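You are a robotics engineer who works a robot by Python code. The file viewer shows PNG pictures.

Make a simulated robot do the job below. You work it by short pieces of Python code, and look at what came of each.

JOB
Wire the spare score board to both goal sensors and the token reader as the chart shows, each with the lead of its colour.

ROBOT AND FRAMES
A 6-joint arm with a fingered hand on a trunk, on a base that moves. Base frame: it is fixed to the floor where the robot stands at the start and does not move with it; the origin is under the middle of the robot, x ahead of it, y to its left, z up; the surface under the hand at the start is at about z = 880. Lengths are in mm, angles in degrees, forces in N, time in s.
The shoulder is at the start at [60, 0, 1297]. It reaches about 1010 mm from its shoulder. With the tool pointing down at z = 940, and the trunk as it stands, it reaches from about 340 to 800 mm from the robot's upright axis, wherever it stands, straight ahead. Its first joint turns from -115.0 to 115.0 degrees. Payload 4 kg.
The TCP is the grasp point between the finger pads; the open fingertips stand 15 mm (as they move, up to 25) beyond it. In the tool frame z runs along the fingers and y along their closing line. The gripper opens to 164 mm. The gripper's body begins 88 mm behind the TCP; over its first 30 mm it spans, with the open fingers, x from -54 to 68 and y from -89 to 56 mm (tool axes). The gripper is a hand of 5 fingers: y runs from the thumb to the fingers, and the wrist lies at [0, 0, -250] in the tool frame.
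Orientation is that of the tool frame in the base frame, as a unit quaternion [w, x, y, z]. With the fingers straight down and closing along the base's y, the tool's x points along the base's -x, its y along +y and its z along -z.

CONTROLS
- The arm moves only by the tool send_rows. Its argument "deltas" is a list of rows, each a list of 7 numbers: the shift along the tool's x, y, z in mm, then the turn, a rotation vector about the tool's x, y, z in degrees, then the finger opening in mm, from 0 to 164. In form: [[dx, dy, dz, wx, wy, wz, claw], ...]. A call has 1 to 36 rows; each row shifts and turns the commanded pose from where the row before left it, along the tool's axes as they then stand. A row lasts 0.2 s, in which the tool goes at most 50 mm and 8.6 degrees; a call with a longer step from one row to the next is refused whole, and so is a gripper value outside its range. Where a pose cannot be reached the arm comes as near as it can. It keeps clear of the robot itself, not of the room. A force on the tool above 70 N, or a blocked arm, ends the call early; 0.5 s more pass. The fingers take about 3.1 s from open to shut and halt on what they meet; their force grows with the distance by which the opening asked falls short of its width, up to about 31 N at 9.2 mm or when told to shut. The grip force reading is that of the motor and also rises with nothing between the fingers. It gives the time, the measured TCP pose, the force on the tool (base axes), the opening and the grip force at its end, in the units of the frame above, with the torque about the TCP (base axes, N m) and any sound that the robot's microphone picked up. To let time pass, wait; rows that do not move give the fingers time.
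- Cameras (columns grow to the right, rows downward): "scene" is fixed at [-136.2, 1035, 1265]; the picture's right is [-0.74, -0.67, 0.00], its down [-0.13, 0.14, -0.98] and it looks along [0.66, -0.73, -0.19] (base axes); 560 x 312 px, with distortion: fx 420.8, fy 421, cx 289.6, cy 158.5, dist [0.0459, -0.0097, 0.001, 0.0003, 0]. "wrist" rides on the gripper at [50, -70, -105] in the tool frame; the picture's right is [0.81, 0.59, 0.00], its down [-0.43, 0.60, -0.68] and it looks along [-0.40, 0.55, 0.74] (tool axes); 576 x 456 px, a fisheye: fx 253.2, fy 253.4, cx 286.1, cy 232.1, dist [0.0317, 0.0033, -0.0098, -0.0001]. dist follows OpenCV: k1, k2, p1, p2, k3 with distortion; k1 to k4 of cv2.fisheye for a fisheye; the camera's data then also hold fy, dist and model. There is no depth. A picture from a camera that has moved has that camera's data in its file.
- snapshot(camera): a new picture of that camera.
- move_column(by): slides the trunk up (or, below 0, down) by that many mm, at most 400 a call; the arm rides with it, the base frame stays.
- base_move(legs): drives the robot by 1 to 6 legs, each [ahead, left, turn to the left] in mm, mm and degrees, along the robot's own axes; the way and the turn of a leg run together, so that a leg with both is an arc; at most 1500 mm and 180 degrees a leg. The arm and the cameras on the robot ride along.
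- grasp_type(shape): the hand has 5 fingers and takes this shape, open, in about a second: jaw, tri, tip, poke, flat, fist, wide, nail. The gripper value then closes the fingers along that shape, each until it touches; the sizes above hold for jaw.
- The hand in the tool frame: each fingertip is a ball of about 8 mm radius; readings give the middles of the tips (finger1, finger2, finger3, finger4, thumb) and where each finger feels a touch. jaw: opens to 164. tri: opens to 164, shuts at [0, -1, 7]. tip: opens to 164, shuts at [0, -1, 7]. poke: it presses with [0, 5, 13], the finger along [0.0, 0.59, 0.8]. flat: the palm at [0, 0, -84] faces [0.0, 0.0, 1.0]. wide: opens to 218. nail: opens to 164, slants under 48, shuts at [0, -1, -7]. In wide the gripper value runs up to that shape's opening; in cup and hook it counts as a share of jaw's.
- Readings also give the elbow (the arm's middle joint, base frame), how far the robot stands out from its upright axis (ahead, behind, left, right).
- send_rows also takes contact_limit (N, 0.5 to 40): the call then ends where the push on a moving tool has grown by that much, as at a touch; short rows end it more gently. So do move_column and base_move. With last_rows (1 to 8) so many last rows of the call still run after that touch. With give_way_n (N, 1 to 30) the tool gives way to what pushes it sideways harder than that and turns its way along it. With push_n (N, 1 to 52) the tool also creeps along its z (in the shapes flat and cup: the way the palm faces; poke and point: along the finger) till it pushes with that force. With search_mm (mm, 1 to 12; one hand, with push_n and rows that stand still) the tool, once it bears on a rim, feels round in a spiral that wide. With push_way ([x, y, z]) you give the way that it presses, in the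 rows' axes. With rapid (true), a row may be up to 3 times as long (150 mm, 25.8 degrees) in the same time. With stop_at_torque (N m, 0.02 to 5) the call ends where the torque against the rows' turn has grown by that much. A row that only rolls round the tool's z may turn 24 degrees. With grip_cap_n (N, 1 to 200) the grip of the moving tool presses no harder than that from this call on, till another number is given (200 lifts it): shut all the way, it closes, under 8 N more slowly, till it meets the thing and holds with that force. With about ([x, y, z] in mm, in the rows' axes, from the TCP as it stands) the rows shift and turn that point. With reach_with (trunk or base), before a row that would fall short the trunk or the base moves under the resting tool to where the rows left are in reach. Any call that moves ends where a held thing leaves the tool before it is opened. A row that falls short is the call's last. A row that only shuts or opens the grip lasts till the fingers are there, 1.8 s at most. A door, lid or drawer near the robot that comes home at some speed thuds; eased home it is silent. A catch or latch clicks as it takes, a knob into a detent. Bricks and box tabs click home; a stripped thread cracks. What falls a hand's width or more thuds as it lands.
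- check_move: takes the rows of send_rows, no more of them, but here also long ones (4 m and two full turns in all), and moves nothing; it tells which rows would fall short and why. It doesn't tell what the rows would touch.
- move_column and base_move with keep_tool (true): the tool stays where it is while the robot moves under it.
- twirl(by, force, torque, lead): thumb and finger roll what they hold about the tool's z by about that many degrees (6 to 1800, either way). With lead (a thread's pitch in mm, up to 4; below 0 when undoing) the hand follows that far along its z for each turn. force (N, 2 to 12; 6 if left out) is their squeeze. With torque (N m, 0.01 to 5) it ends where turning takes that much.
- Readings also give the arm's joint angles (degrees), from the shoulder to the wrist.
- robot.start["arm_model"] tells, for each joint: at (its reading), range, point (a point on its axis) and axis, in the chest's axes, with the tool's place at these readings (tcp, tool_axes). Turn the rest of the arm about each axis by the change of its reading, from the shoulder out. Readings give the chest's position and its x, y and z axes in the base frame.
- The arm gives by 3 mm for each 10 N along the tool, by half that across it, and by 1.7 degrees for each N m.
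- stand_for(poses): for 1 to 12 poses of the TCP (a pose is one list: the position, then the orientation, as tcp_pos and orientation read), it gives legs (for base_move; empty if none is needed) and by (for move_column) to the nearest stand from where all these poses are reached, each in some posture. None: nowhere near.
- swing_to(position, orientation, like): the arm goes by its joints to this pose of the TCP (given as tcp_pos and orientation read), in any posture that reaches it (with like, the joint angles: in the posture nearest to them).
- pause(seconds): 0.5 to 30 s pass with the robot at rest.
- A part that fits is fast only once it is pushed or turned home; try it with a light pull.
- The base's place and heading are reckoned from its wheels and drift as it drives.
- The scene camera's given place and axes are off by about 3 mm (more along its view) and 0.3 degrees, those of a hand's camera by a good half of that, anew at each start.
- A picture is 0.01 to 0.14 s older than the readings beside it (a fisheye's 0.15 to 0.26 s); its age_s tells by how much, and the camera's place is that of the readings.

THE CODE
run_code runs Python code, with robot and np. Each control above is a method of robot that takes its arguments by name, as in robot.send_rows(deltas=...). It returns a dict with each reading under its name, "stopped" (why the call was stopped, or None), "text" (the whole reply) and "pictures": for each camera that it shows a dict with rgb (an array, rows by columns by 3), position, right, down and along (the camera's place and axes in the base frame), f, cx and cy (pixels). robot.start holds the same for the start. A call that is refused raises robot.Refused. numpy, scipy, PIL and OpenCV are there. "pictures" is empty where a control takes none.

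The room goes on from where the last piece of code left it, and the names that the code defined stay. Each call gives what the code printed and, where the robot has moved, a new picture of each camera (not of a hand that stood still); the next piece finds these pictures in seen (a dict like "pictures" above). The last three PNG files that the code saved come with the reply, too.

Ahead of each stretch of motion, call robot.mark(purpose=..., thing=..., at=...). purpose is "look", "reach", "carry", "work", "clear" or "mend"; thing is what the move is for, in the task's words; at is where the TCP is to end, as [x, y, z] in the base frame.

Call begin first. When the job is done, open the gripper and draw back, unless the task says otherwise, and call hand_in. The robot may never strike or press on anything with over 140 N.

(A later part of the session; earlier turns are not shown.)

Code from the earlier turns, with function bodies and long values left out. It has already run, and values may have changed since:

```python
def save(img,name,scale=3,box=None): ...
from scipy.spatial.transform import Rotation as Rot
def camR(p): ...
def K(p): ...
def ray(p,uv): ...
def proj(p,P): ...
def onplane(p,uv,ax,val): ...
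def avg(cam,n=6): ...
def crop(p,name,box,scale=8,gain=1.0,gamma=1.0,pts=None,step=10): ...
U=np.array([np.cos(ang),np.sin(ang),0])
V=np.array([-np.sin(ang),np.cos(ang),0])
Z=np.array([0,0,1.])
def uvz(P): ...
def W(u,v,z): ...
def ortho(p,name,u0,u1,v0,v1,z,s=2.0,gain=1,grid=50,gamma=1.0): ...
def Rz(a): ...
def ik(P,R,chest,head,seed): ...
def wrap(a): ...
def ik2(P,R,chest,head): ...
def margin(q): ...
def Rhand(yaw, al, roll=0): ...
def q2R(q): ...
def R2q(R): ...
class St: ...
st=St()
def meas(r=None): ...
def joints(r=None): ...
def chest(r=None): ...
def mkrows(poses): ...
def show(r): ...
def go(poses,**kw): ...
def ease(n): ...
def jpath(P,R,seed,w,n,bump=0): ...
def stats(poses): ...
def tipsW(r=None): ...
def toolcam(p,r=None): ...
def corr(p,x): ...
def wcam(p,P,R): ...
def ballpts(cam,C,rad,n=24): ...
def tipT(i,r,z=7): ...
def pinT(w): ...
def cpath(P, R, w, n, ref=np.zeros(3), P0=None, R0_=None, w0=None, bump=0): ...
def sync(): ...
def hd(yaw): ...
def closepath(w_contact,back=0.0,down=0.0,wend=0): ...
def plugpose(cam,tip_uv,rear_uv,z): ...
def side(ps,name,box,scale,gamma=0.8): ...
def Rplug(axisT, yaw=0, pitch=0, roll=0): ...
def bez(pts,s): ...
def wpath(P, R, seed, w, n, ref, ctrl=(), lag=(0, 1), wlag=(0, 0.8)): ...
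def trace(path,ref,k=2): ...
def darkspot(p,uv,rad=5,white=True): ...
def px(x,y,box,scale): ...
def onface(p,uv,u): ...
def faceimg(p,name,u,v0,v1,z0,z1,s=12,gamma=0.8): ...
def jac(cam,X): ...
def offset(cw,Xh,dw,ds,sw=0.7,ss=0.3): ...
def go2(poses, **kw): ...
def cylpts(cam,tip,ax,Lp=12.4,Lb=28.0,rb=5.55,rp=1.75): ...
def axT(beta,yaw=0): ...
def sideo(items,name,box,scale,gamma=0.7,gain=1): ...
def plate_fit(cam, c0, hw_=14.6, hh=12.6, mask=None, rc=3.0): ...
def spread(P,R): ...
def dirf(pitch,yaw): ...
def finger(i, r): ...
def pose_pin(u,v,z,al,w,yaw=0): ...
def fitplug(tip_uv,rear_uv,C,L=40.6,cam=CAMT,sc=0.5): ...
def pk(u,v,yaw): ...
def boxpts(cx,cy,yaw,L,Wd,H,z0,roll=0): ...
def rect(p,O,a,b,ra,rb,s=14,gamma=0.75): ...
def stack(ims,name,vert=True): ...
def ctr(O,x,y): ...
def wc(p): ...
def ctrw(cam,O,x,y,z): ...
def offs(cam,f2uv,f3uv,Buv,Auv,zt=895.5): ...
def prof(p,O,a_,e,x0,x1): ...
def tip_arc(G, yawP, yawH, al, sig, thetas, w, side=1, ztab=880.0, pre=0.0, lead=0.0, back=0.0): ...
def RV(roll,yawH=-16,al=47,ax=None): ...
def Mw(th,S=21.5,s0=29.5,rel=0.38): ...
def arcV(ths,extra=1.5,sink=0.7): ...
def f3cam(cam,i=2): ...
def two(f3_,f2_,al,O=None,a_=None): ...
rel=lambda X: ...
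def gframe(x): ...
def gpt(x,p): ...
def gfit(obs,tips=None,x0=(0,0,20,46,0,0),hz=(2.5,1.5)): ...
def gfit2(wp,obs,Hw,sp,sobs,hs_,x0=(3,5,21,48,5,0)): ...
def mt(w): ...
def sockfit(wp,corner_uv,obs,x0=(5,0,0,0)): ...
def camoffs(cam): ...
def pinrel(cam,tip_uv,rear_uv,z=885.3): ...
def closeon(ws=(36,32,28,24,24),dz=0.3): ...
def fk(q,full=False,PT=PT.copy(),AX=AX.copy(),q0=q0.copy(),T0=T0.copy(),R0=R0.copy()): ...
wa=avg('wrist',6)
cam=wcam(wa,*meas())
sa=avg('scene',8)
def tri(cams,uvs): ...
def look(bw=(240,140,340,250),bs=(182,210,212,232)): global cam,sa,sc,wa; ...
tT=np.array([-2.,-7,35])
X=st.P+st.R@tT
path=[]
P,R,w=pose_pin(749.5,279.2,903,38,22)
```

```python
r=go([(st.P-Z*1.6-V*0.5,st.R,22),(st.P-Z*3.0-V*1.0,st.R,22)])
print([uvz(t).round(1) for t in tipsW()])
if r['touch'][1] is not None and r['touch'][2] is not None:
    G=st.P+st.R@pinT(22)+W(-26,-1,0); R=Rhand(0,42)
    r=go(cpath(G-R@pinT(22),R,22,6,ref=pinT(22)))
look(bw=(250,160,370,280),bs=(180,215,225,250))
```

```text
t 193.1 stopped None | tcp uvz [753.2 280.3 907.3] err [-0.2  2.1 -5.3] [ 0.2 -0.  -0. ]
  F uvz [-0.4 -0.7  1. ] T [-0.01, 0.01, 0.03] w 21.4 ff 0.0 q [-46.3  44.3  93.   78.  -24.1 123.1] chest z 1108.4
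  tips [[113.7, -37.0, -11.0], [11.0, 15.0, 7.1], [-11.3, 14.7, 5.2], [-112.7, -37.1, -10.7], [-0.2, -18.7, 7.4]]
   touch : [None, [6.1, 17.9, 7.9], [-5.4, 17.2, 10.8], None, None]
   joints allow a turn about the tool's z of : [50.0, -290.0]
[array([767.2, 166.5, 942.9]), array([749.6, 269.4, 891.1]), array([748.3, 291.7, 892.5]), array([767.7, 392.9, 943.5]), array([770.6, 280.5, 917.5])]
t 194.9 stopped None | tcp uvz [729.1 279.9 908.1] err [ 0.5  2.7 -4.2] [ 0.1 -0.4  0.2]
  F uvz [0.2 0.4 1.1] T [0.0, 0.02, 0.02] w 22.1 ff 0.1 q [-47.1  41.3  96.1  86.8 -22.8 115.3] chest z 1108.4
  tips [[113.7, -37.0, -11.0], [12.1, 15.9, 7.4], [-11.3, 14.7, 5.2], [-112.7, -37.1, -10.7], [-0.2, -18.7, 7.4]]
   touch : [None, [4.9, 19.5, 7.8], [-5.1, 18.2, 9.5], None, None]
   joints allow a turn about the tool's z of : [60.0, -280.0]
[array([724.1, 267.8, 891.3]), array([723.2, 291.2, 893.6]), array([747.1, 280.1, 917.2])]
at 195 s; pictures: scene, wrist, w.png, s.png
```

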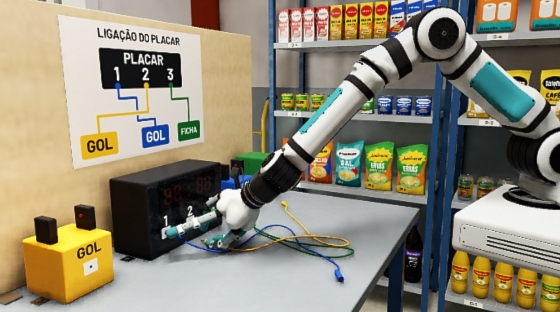

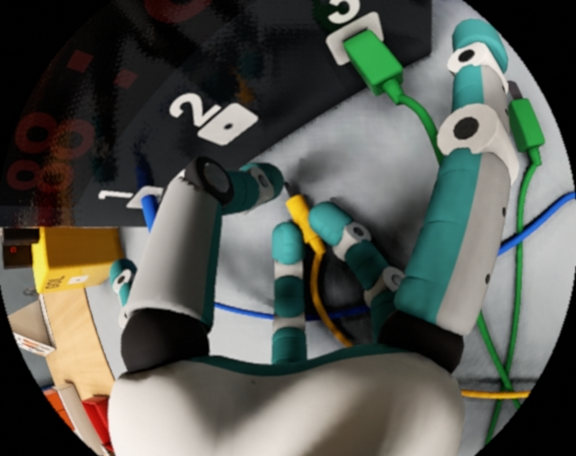

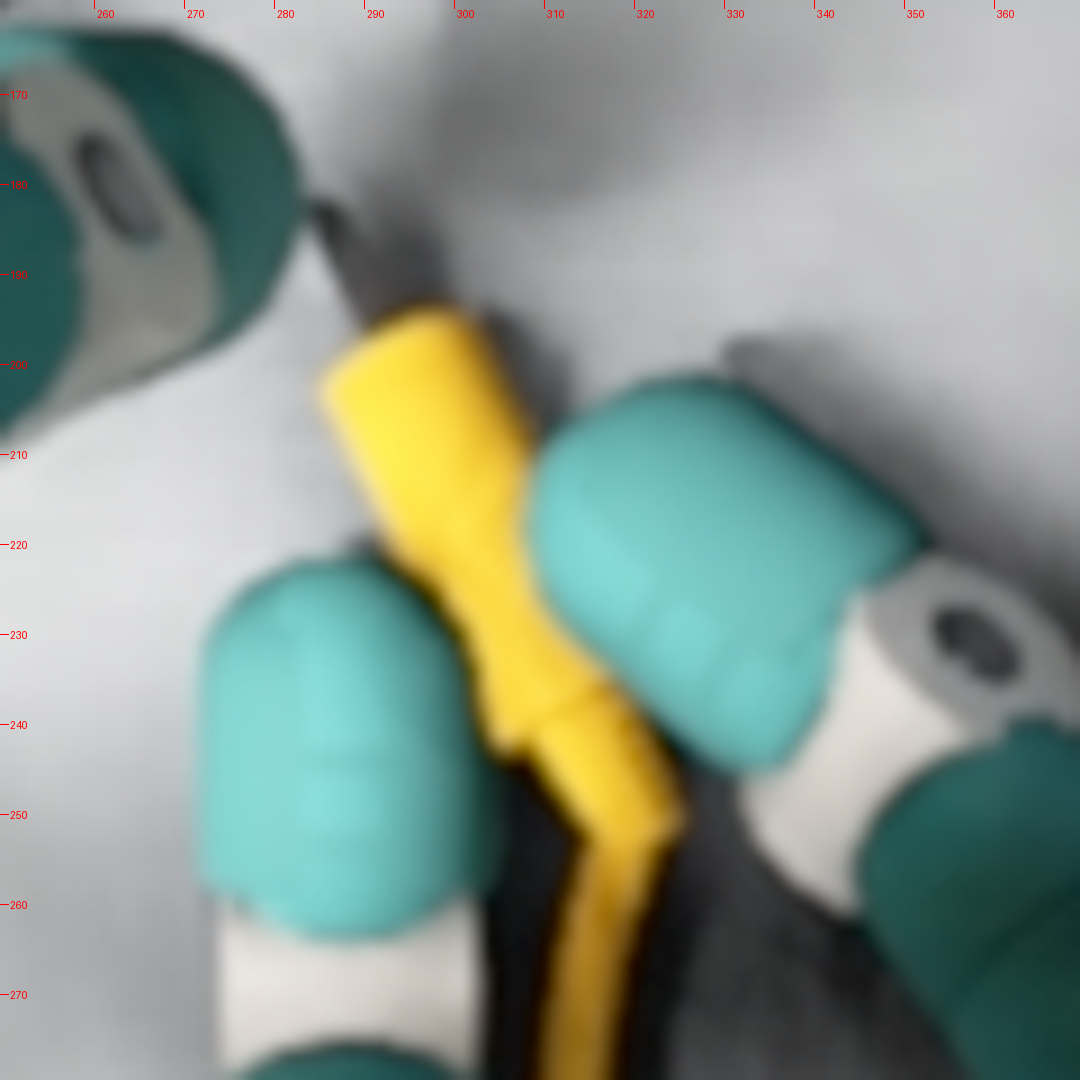

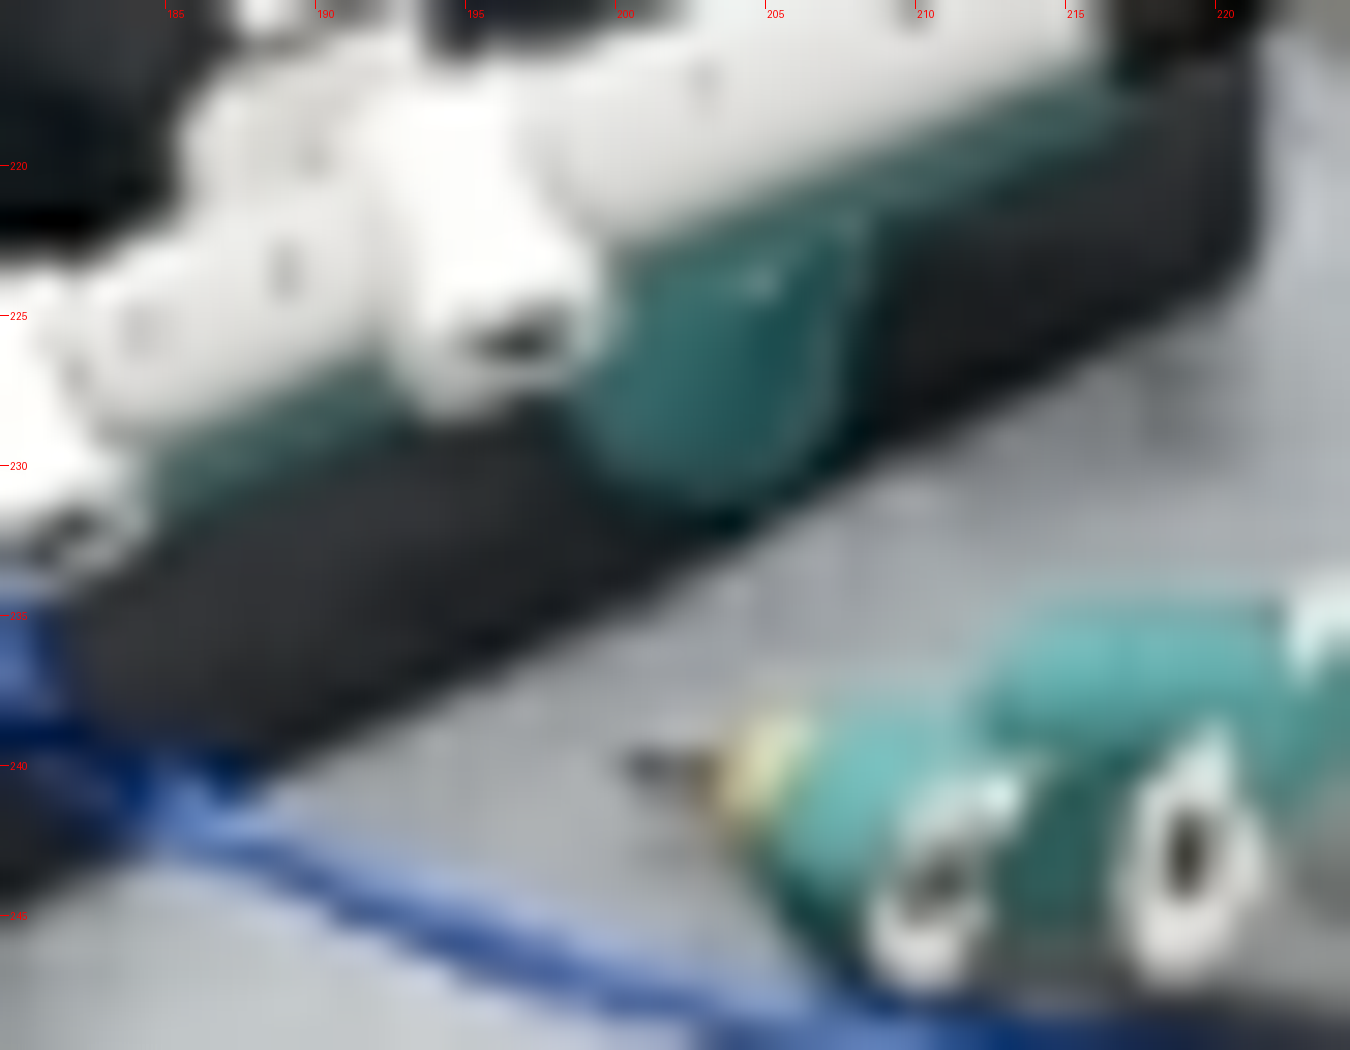

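```python
G=st.P+st.R@pinT(22); path=[]
for dz,al in [(1.5,43),(3,44),(4.5,44.5),(6,44.5)]:
    R=Rhand(0,al); path.append((G-Z*dz-U*0.3-R@pinT(22),R,22))
r=go2(path,contact_limit=4)
look(bw=(250,160,370,280),bs=(190,220,230,252))
```

```text
t 196.4 stopped stopped in row 4: the force on the tool changed by as much as was asked; the commanded pose now lies on the row's line, as far along as the tool got | tcp uvz [729.2 279.2 906.2] err [0.3 2.  0.1] [ 0.2 -0.   0.1]
  F uvz [0.5 1.2 3.8] T [-0.02, 0.08, -0.01] w 21.2 ff 0.1 q [-46.6  41.5  94.5  96.7 -21.3 105.6] chest z 1108.5
  tips [[113.7, -37.0, -11.0], [10.9, 14.4, 6.0], [-10.2, 14.9, 7.2], [-112.7, -37.1, -10.7], [-0.2, -18.7, 7.4]]
   touch : [None, [6.0, 16.1, 8.3], [-6.1, 15.9, 9.6], None, None]
   joints allow a turn about the tool's z of : [60.0, -280.0]
   stopped in row 4 : the force on the tool changed by as much as was asked; the commanded pose now lies on the row's line, as far along as the tool got
[array([723.5, 268.4, 891.7]), array([723.9, 289.5, 890.6]), array([747.6, 279.4, 914.4])]
at 196 s; pictures: scene, wrist, w.png, s.png
```

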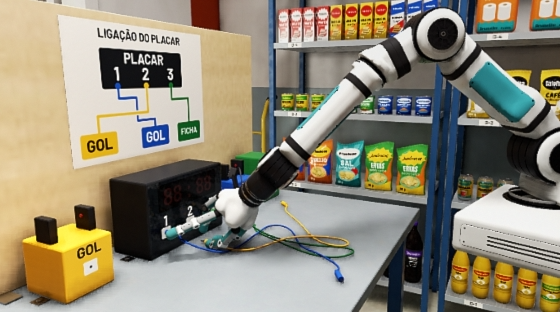

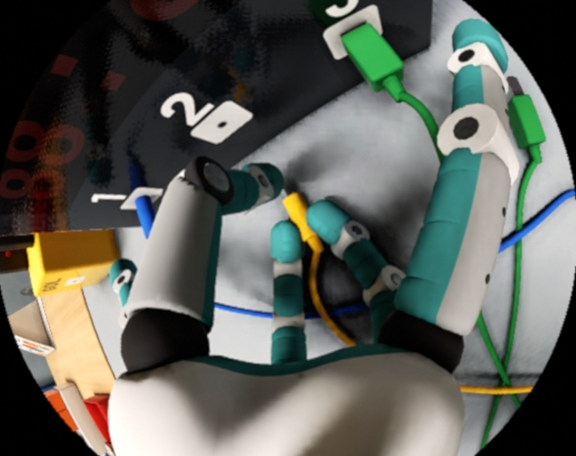

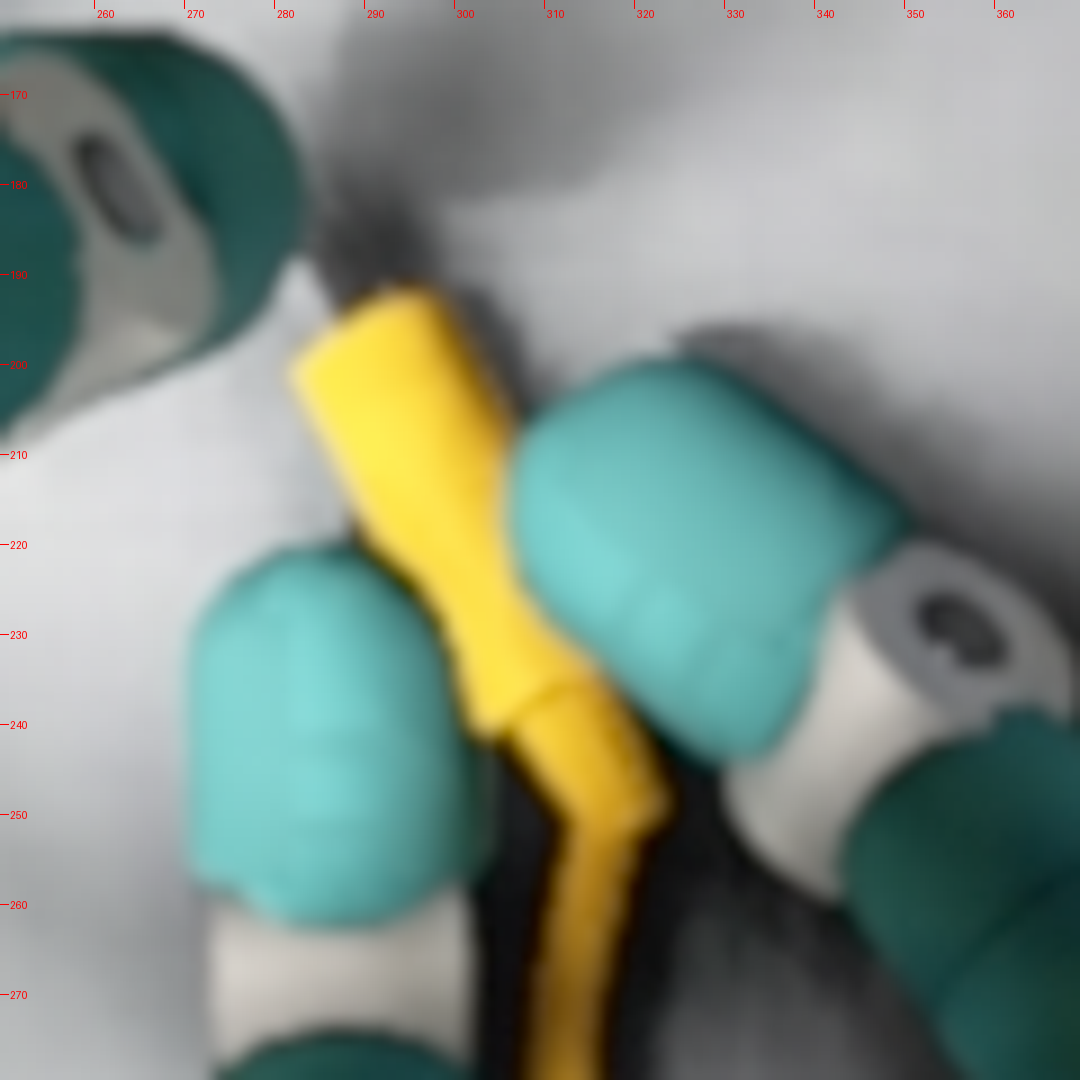

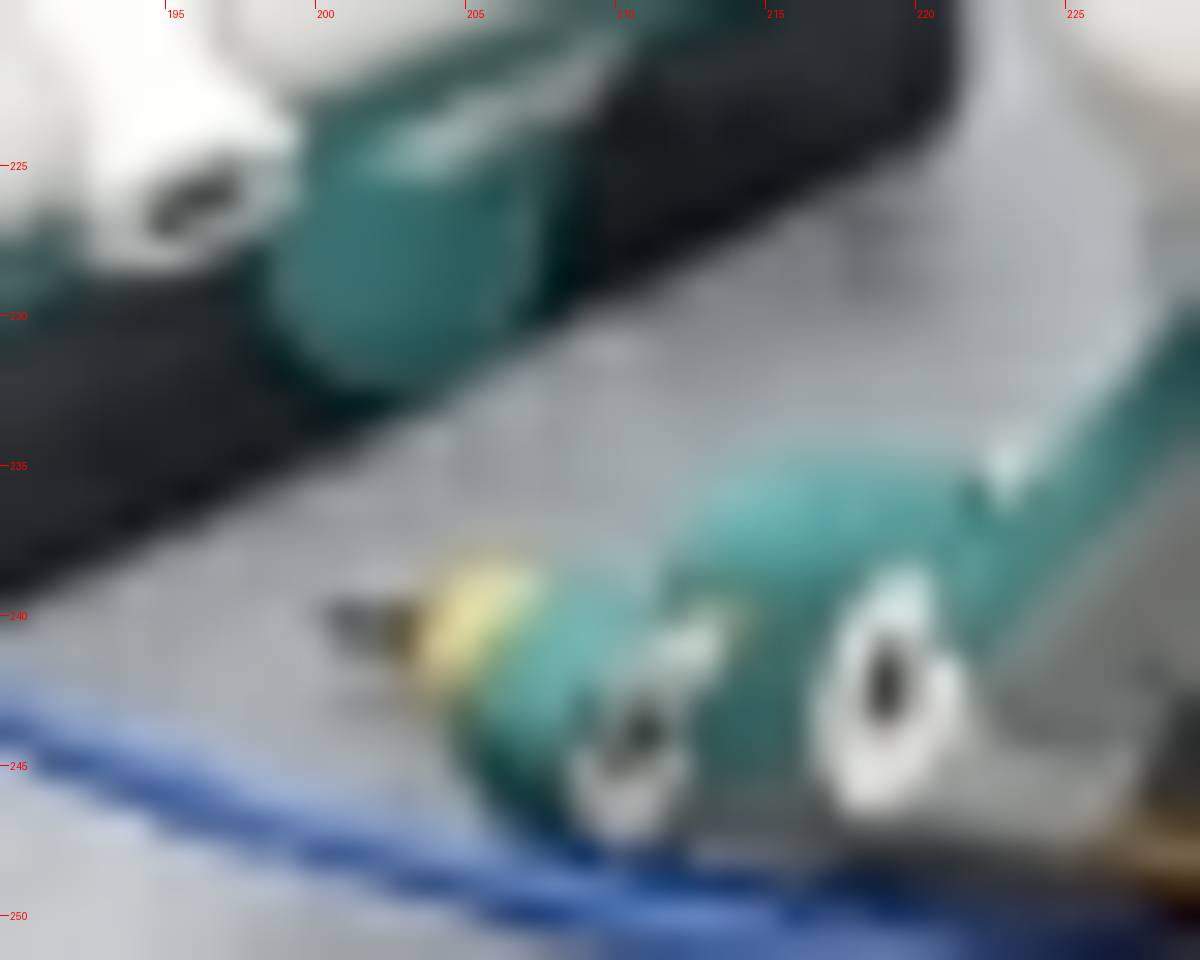

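```python
G=st.P+st.R@pinT(22); R=st.R; print(uvz(G))
r=go([(G+W(-0.5,0,dz)-R@pinT(w_),R,w_) for w_,dz in [(28,0.3),(33,0),(33,-0.5)]])
print([uvz(t).round(1) for t in tipsW()])
look(bw=(250,160,370,280),bs=(190,220,230,252))
```

```text
[723.2        277.2        894.53705585]
t 197.6 stopped None | tcp uvz [732.5 278.5 909.2] err [ 0.9  1.3 -3.9] [0.1 0.  0.1]
  F uvz [0.4 0.4 3.7] T [-0.01, 0.04, -0.02] w 36.2 ff 0.1 q [-46.3  41.5  94.   97.9 -21.3 104.1] chest z 1108.5
  tips [[113.7, -37.0, -11.0], [13.7, 22.5, 5.8], [-13.7, 22.0, 5.3], [-112.7, -37.1, -10.7], [0.4, -24.8, 6.5]]
   touch : [None, [13.9, 30.1, 11.2], [-12.7, 30.3, 11.2], None, None]
   joints allow a turn about the tool's z of : [70.0, -270.0]
[array([750.7, 164.8, 943. ]), array([720.8, 264.9, 889.1]), array([720.8, 292.3, 889.8]), array([750.7, 391.2, 943.4]), array([754.5, 278.1, 922.3])]
[array([720.8, 264.9, 889.1]), array([720.8, 292.3, 889.8]), array([754.5, 278.1, 922.3])]
at 198 s; pictures: scene, wrist, w.png, s.png
```

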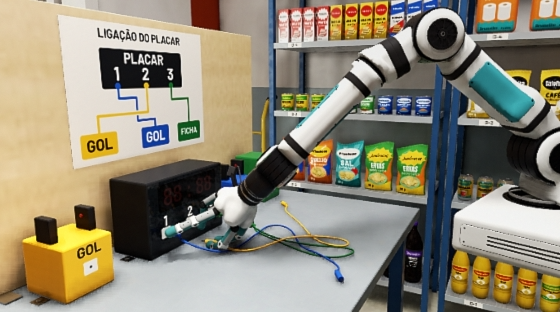

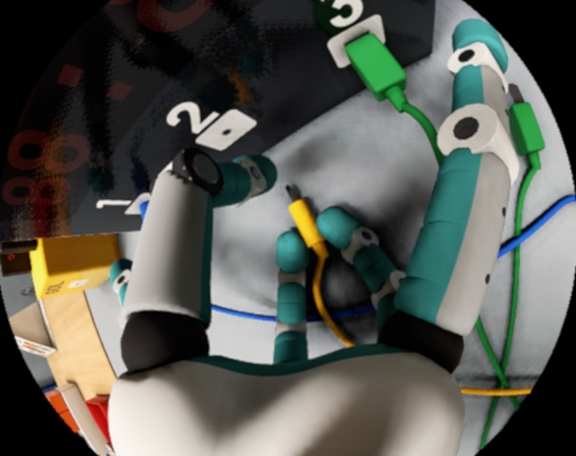

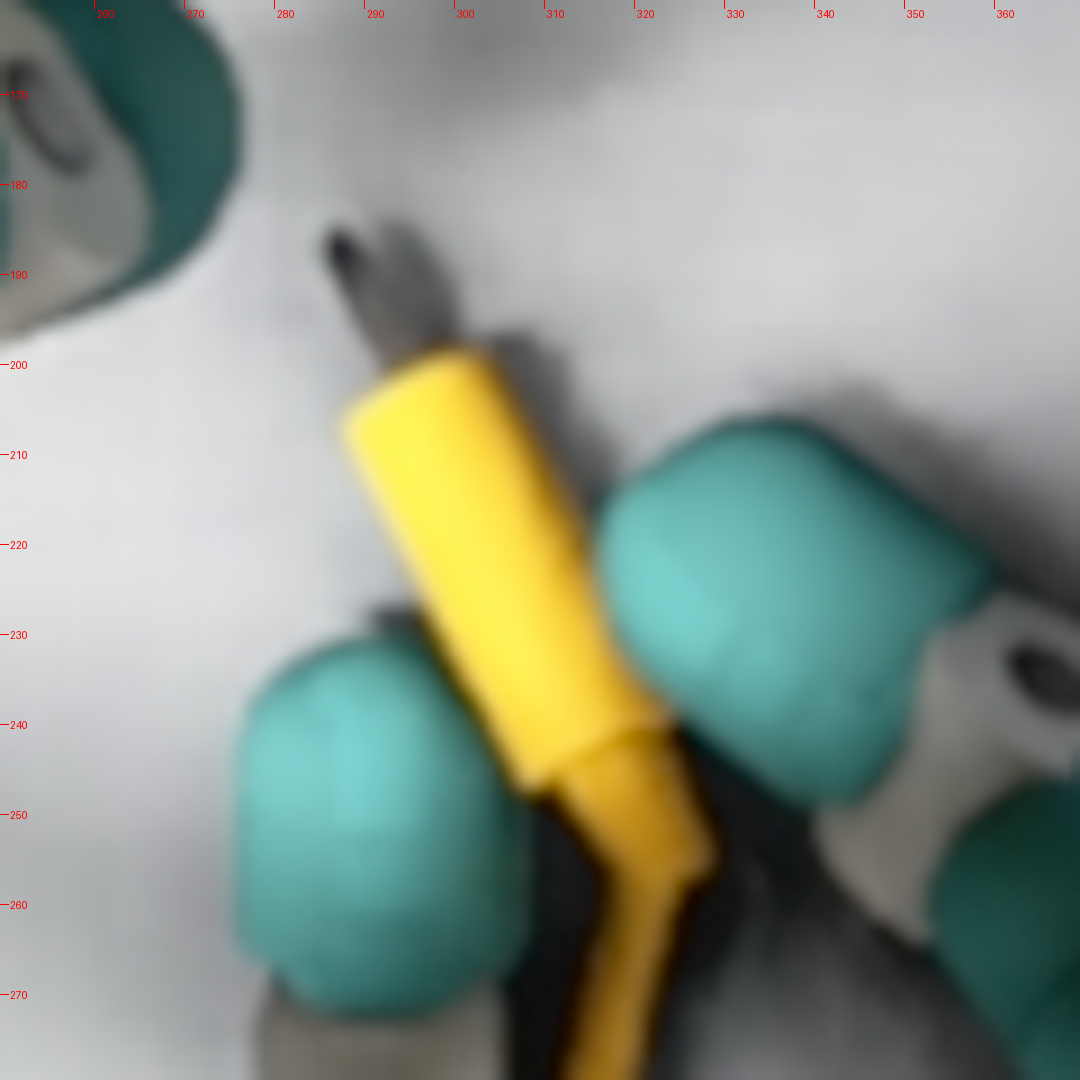

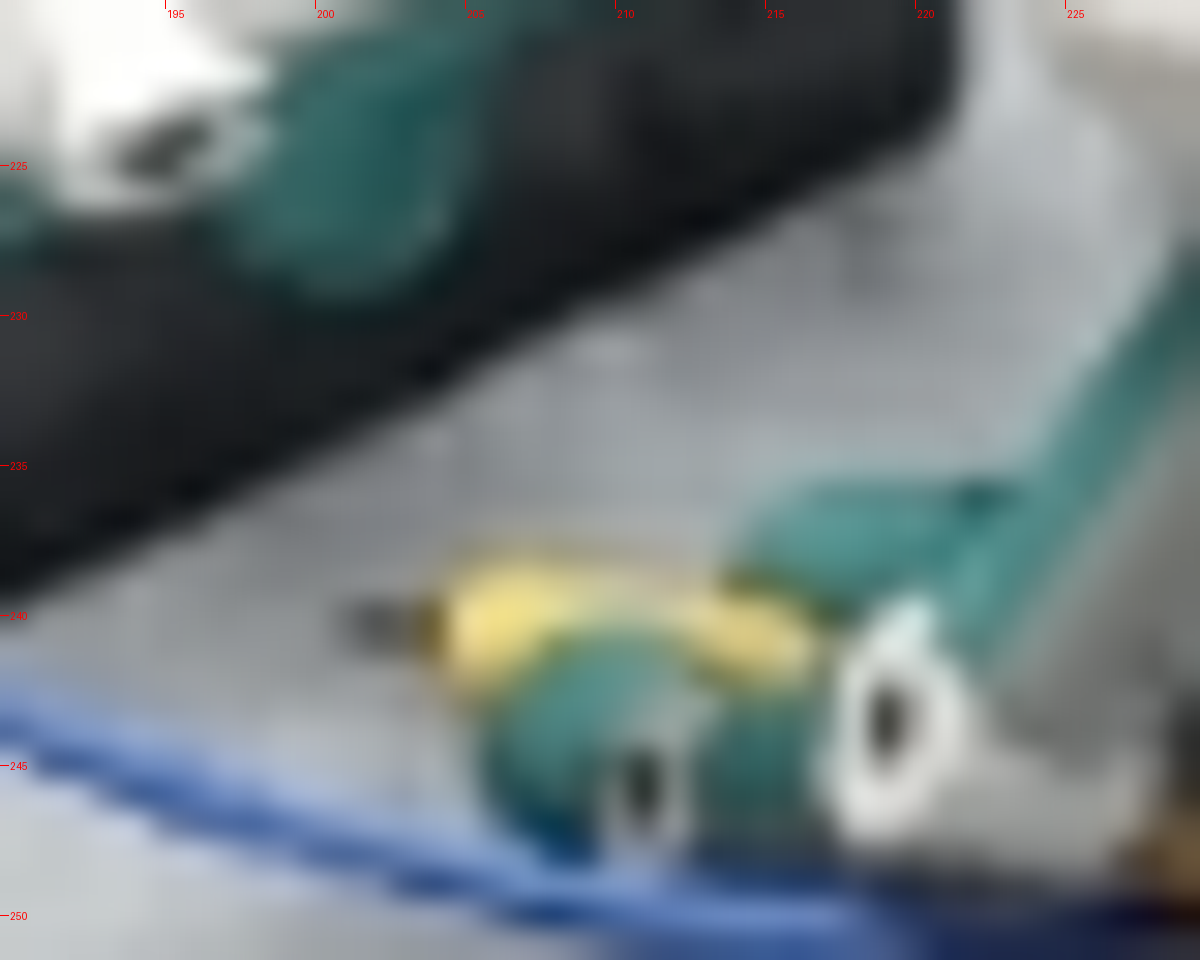

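```python
print(pinrel(cam,(287,186),(316,243.3)))
r=closeon(ws=(28,25,22,22),dz=0.2)
ok=r['touch'][1] is not None and r['touch'][2] is not None and r['touch'][0] is None and r['touch'][3] is None
def lift_to(P,R,n=9,up=25,back=12):
    ref=pinT(st.w); a0=st.P+st.R@ref; b0=P+R@ref
    rv=Rot.from_matrix(R@st.R.T).as_rotvec(); path=[]
    for s in ease(n):
        rr=Rot.from_rotvec(rv*s).as_matrix()@st.R
        path.append((bez([a0,a0+Z*up,b0-U*back,b0],s)-rr@ref,rr,st.w))
    return path
if ok:
    P,R,w=pose_pin(745.5,276.2,935.8,38.5,22)
    robot.mark(purpose='carry',thing='yellow lead plug to board socket 2',at=list(map(float,P)))
    r=go(lift_to(P,R,8))
look()
```

```text
tip [755.9 279.5 885.3] rear [714.9 278.3 885.3] yaw 1.7 len 41.0
pinch ahead of rear 8.0 left -0.8 z 890.2
(np.float64(7.995937654567481), np.float64(-0.8409713150942165), np.float64(1.6776168032807859))
t 198.9 stopped None | tcp uvz [728.9 278.2 903.9] err [ 0.5  1.  -6.2] [ 0.  -0.   0.2]
  F uvz [-1.7  1.   0.3] T [0.0, -0.03, 0.06] w 25.2 ff 5.5 q [-46.5  41.7  94.6  96.1 -21.3 106.1] chest z 1108.4
  tips [[100.1, -33.5, -1.0], [12.2, 13.7, 4.1], [-11.9, 13.9, 5.0], [-101.6, -32.8, -2.2], [0.8, -12.8, 3.9]]
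   touch : [None, [6.1, 15.5, 5.9], [-6.2, 14.5, 5.5], None, None]
   joints allow a turn about the tool's z of : [60.0, -280.0]
t 201.3 stopped None | tcp uvz [752.3 277.9 946.3] err [ 2.8  1.7 -5.9] [0.1 0.2 0.1]
  F uvz [-0.2  0.3 -0.2] T [-0.01, -0.02, -0.02] w 22.6 ff 0.0 q [-46.2  39.7  93.9  87.8 -23.1 112.5] chest z 1108.4
  tips [[112.6, -36.3, -11.0], [11.4, 16.0, 7.1], [-12.0, 15.8, 6.9], [-113.9, -37.2, -11.5], [0.2, -18.7, 6.6]]
   touch : [None, [5.6, 17.2, 8.6], [-4.5, 17.6, 8.3], None, None]
   joints allow a turn about the tool's z of : [60.0, -280.0]
[array([747.9, 266.5, 929.3]), array([747.8, 289.9, 929.7]), array([769.2, 277.7, 956.8])]
at 201 s; pictures: scene, wrist, w.png, s.png
```

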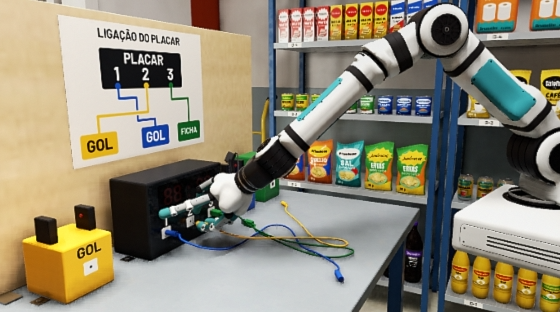

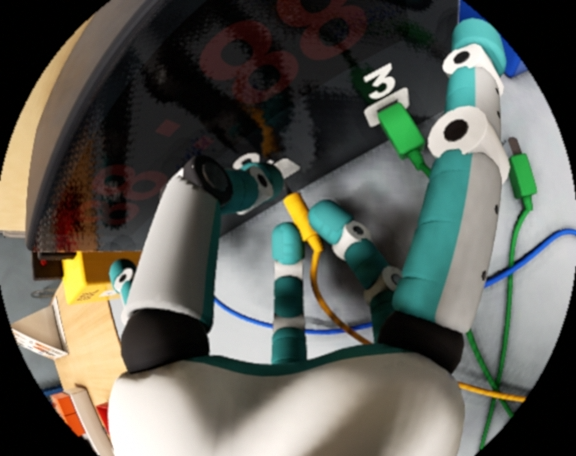

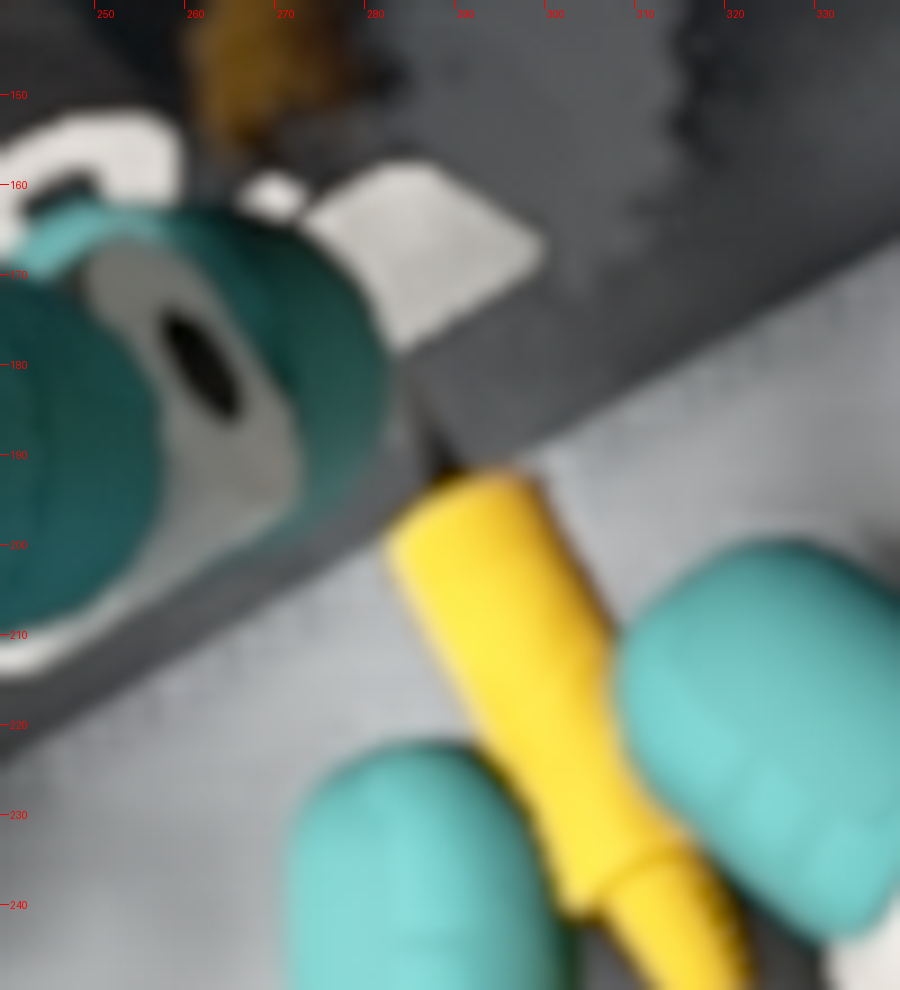

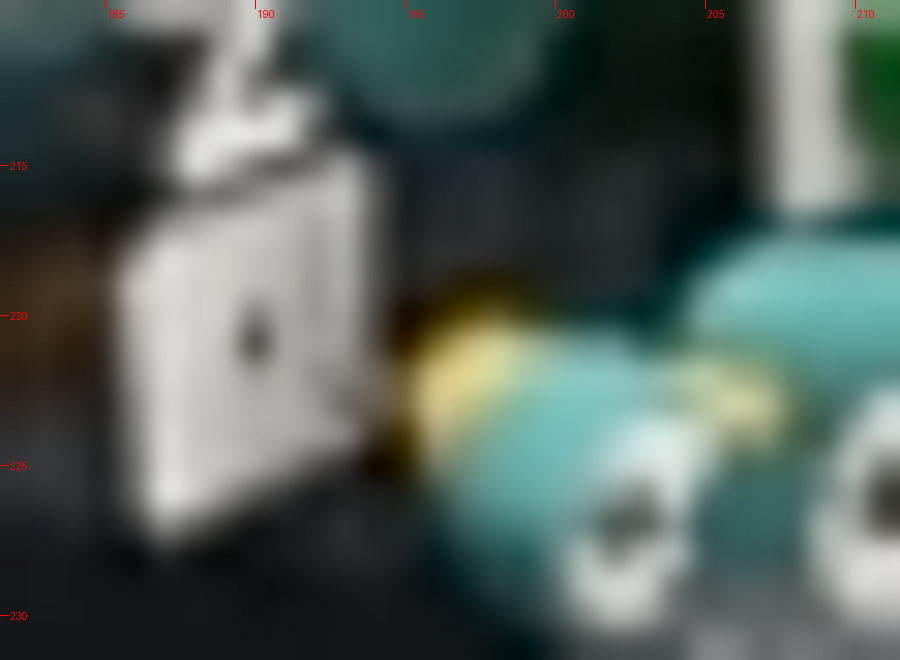

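```python
robot.mark(purpose='work',thing='yellow lead plug into board socket 2',at=list(map(float,W(759.3,279.2,949.3))))
r=go([(st.P+W(1.2,0.7,1.0),st.R,22),(st.P+W(2.6,1.3,1.8),st.R,22)])
look()
```

```text
t 202.2 stopped None | tcp uvz [753.  279.7 948.2] err [ 0.8  2.2 -5.8] [0.1 0.2 0.1]
  F uvz [-0.9  0.7  0.6] T [0.01, -0.01, 0.01] w 22.2 ff 0.0 q [-46.2  39.8  93.3  89.  -23.1 111.3] chest z 1108.4
  tips [[112.6, -36.3, -11.0], [12.0, 14.8, 7.0], [-11.8, 15.1, 7.5], [-113.9, -37.2, -11.5], [0.2, -18.7, 6.6]]
   touch : [None, [6.5, 16.9, 7.6], [-6.1, 17.4, 7.5], None, None]
   joints allow a turn about the tool's z of : [60.0, -280.0]
[array([749.2, 267.7, 932.2]), array([749.3, 291.5, 931.8]), array([769.8, 279.5, 958.7])]
at 202 s; pictures: scene, wrist, w.png, s.png
```

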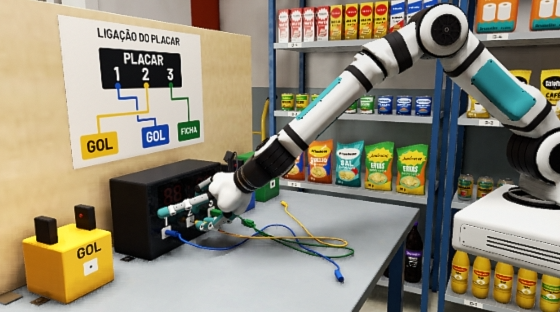

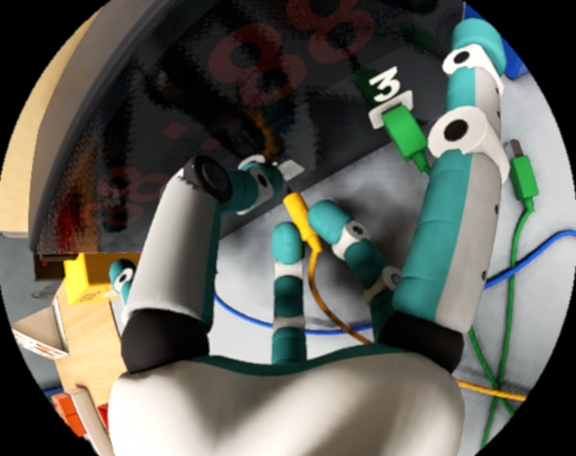

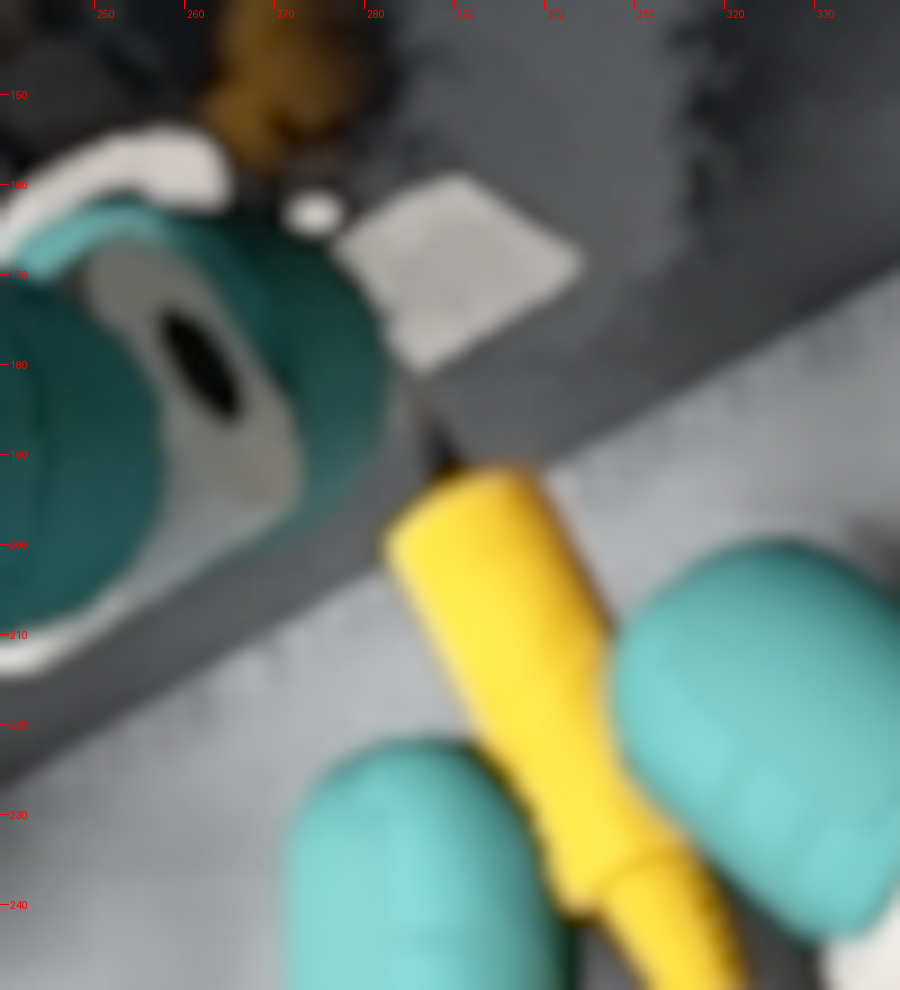

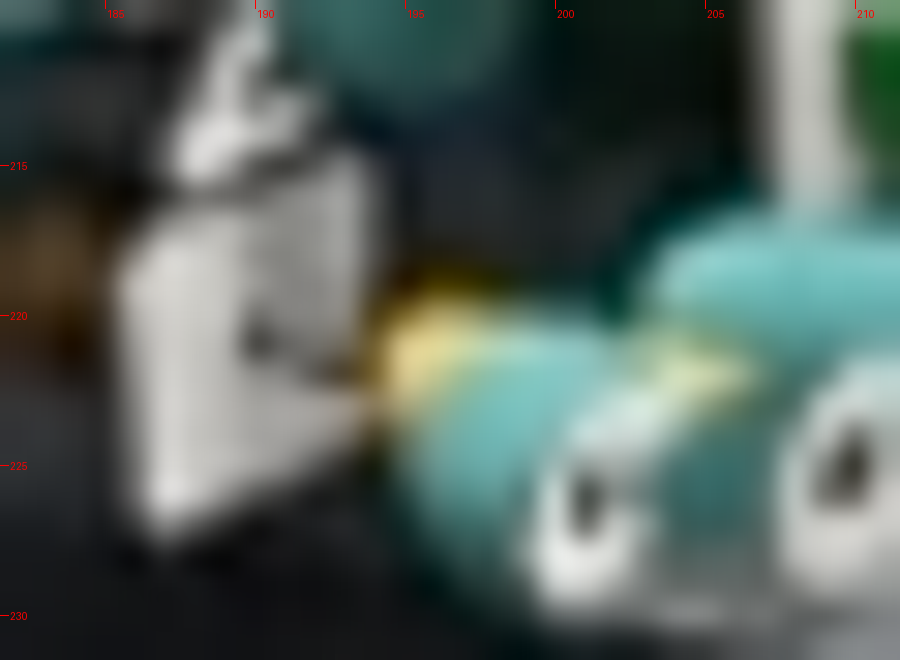

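```python
r=go2([(st.P+W(du,dv,dz),st.R,22) for du,dv,dz in [(1.3,-0.7,0.6),(3,-0.7,0.6),(4.7,-0.7,0.5),(6.3,-0.7,0.5)]],contact_limit=2.5)
look()
```

```text
t 203.6 stopped None | tcp uvz [759.6 278.7 947.2] err [ 1.2  1.9 -7.3] [0.1 0.3 0.3]
  F uvz [-2.3  0.2 -0.1] T [-0.01, 0.05, 0.0] w 23.6 ff 0.1 q [-45.8  40.4  92.1  90.2 -22.8 109.6] chest z 1108.4
  tips [[112.6, -36.3, -11.0], [10.3, 16.0, 6.3], [-10.6, 16.1, 5.7], [-113.9, -37.2, -11.5], [0.2, -18.7, 6.6]]
   touch : [None, [6.4, 17.9, 6.7], [-5.6, 17.2, 8.5], None, None]
   joints allow a turn about the tool's z of : [60.0, -280.0]
[array([754.6, 268.5, 930.8]), array([754. , 289.4, 931.1]), array([776.5, 278.6, 957.6])]
at 204 s; pictures: scene, wrist, w.png, s.png
```

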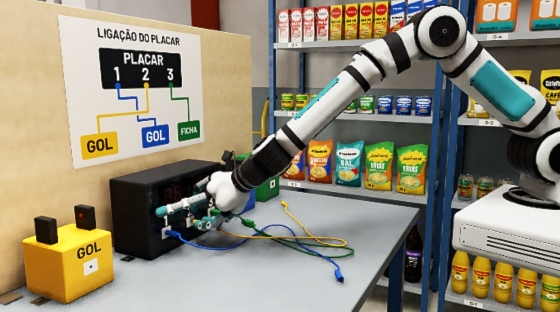

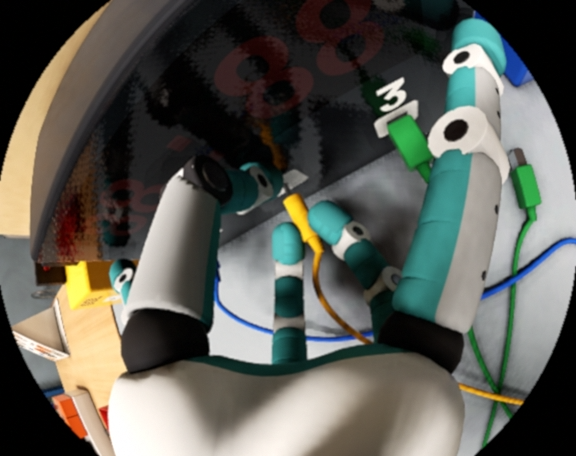

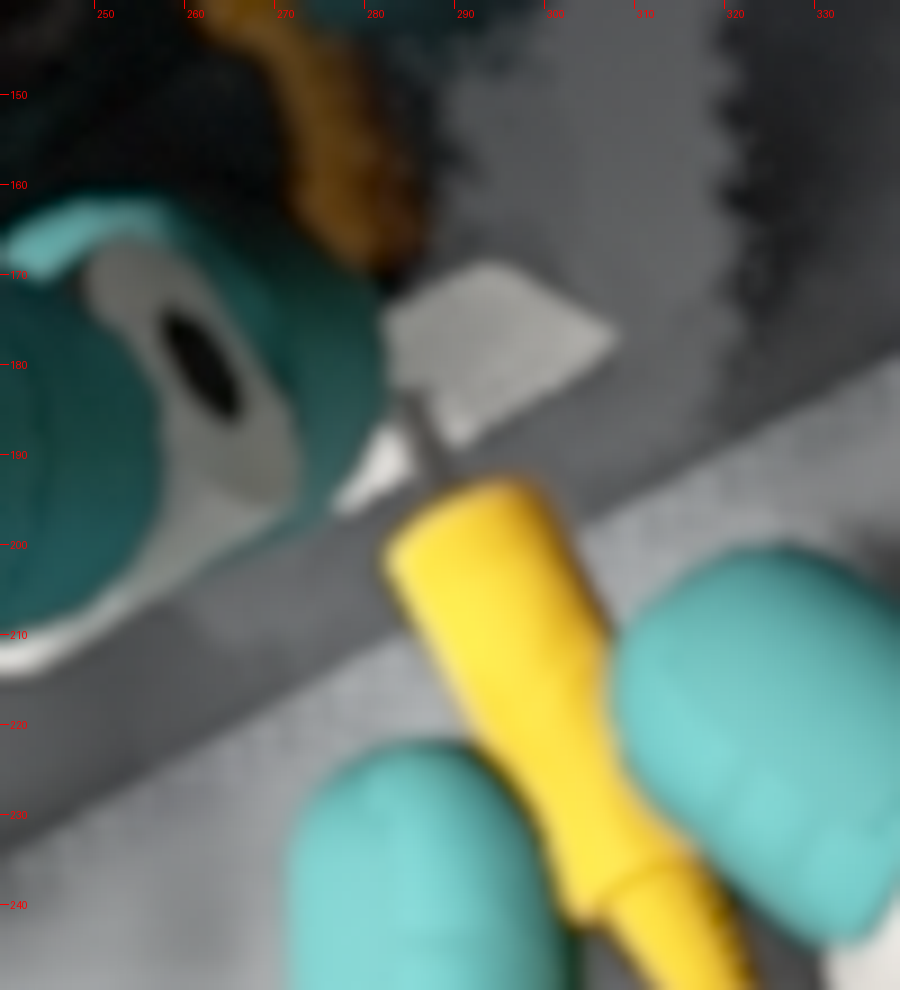

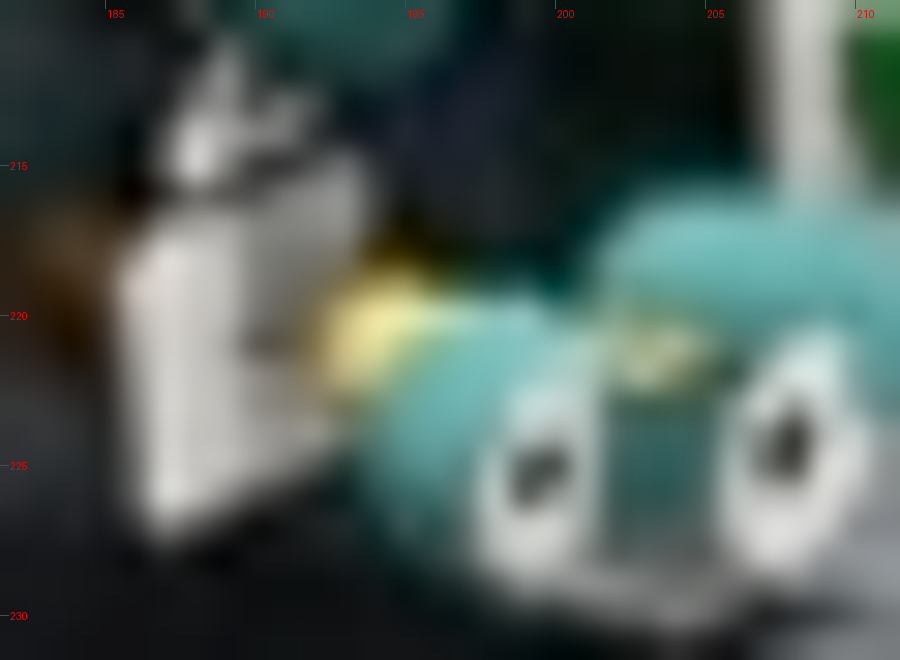

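```python
pv=uvz(st.P+st.R@pinT(22)); print(pv)
robot.mark(purpose='reach',thing='yellow lead plug, firm grip',at=list(map(float,pose_pin(749,pv[1],909,24,40)[0])))
path=[pose_pin(pv[0]+du,pv[1],pv[2]+dz,al,w_) for du,dz,al,w_ in [(0.5,-0.4,36,22),(1.0,-0.9,32.5,22),(1.3,-1.4,29,27),(1.3,-1.8,26,32),(1.0,-2.2,24,37),(0.3,-2.6,23.5,40)]]
stats(path); r=go(path,grip_cap_n=200)
look(bw=(240,150,350,270),bs=(182,210,218,238))
```

```text
[754.4 276.8 938.1]
n 6 max step 1.5 3.5
t 205.3 stopped None | tcp uvz [757.9 277.9 951.5] err [ 0.6  1.1 -7.6] [ 0.1 -0.1 -0.1]
  F uvz [-0.6  0.1 -0.3] T [0.03, 0.0, -0.01] w 42.3 ff 0.0 q [-47.7  42.4  98.6  53.6 -37.2 146.8] chest z 1108.4
  tips [[112.6, -36.3, -11.0], [16.2, 24.1, 5.6], [-16.6, 24.3, 6.6], [-113.9, -37.2, -11.5], [0.6, -27.7, 6.9]]
   joints allow a turn about the tool's z of : [20.0, -320.0]
[array([753.5, 261.7, 927.1]), array([754.4, 294.5, 926.6]), array([775.3, 277.2, 974.2])]
at 205 s; pictures: scene, wrist, w.png, s.png
```

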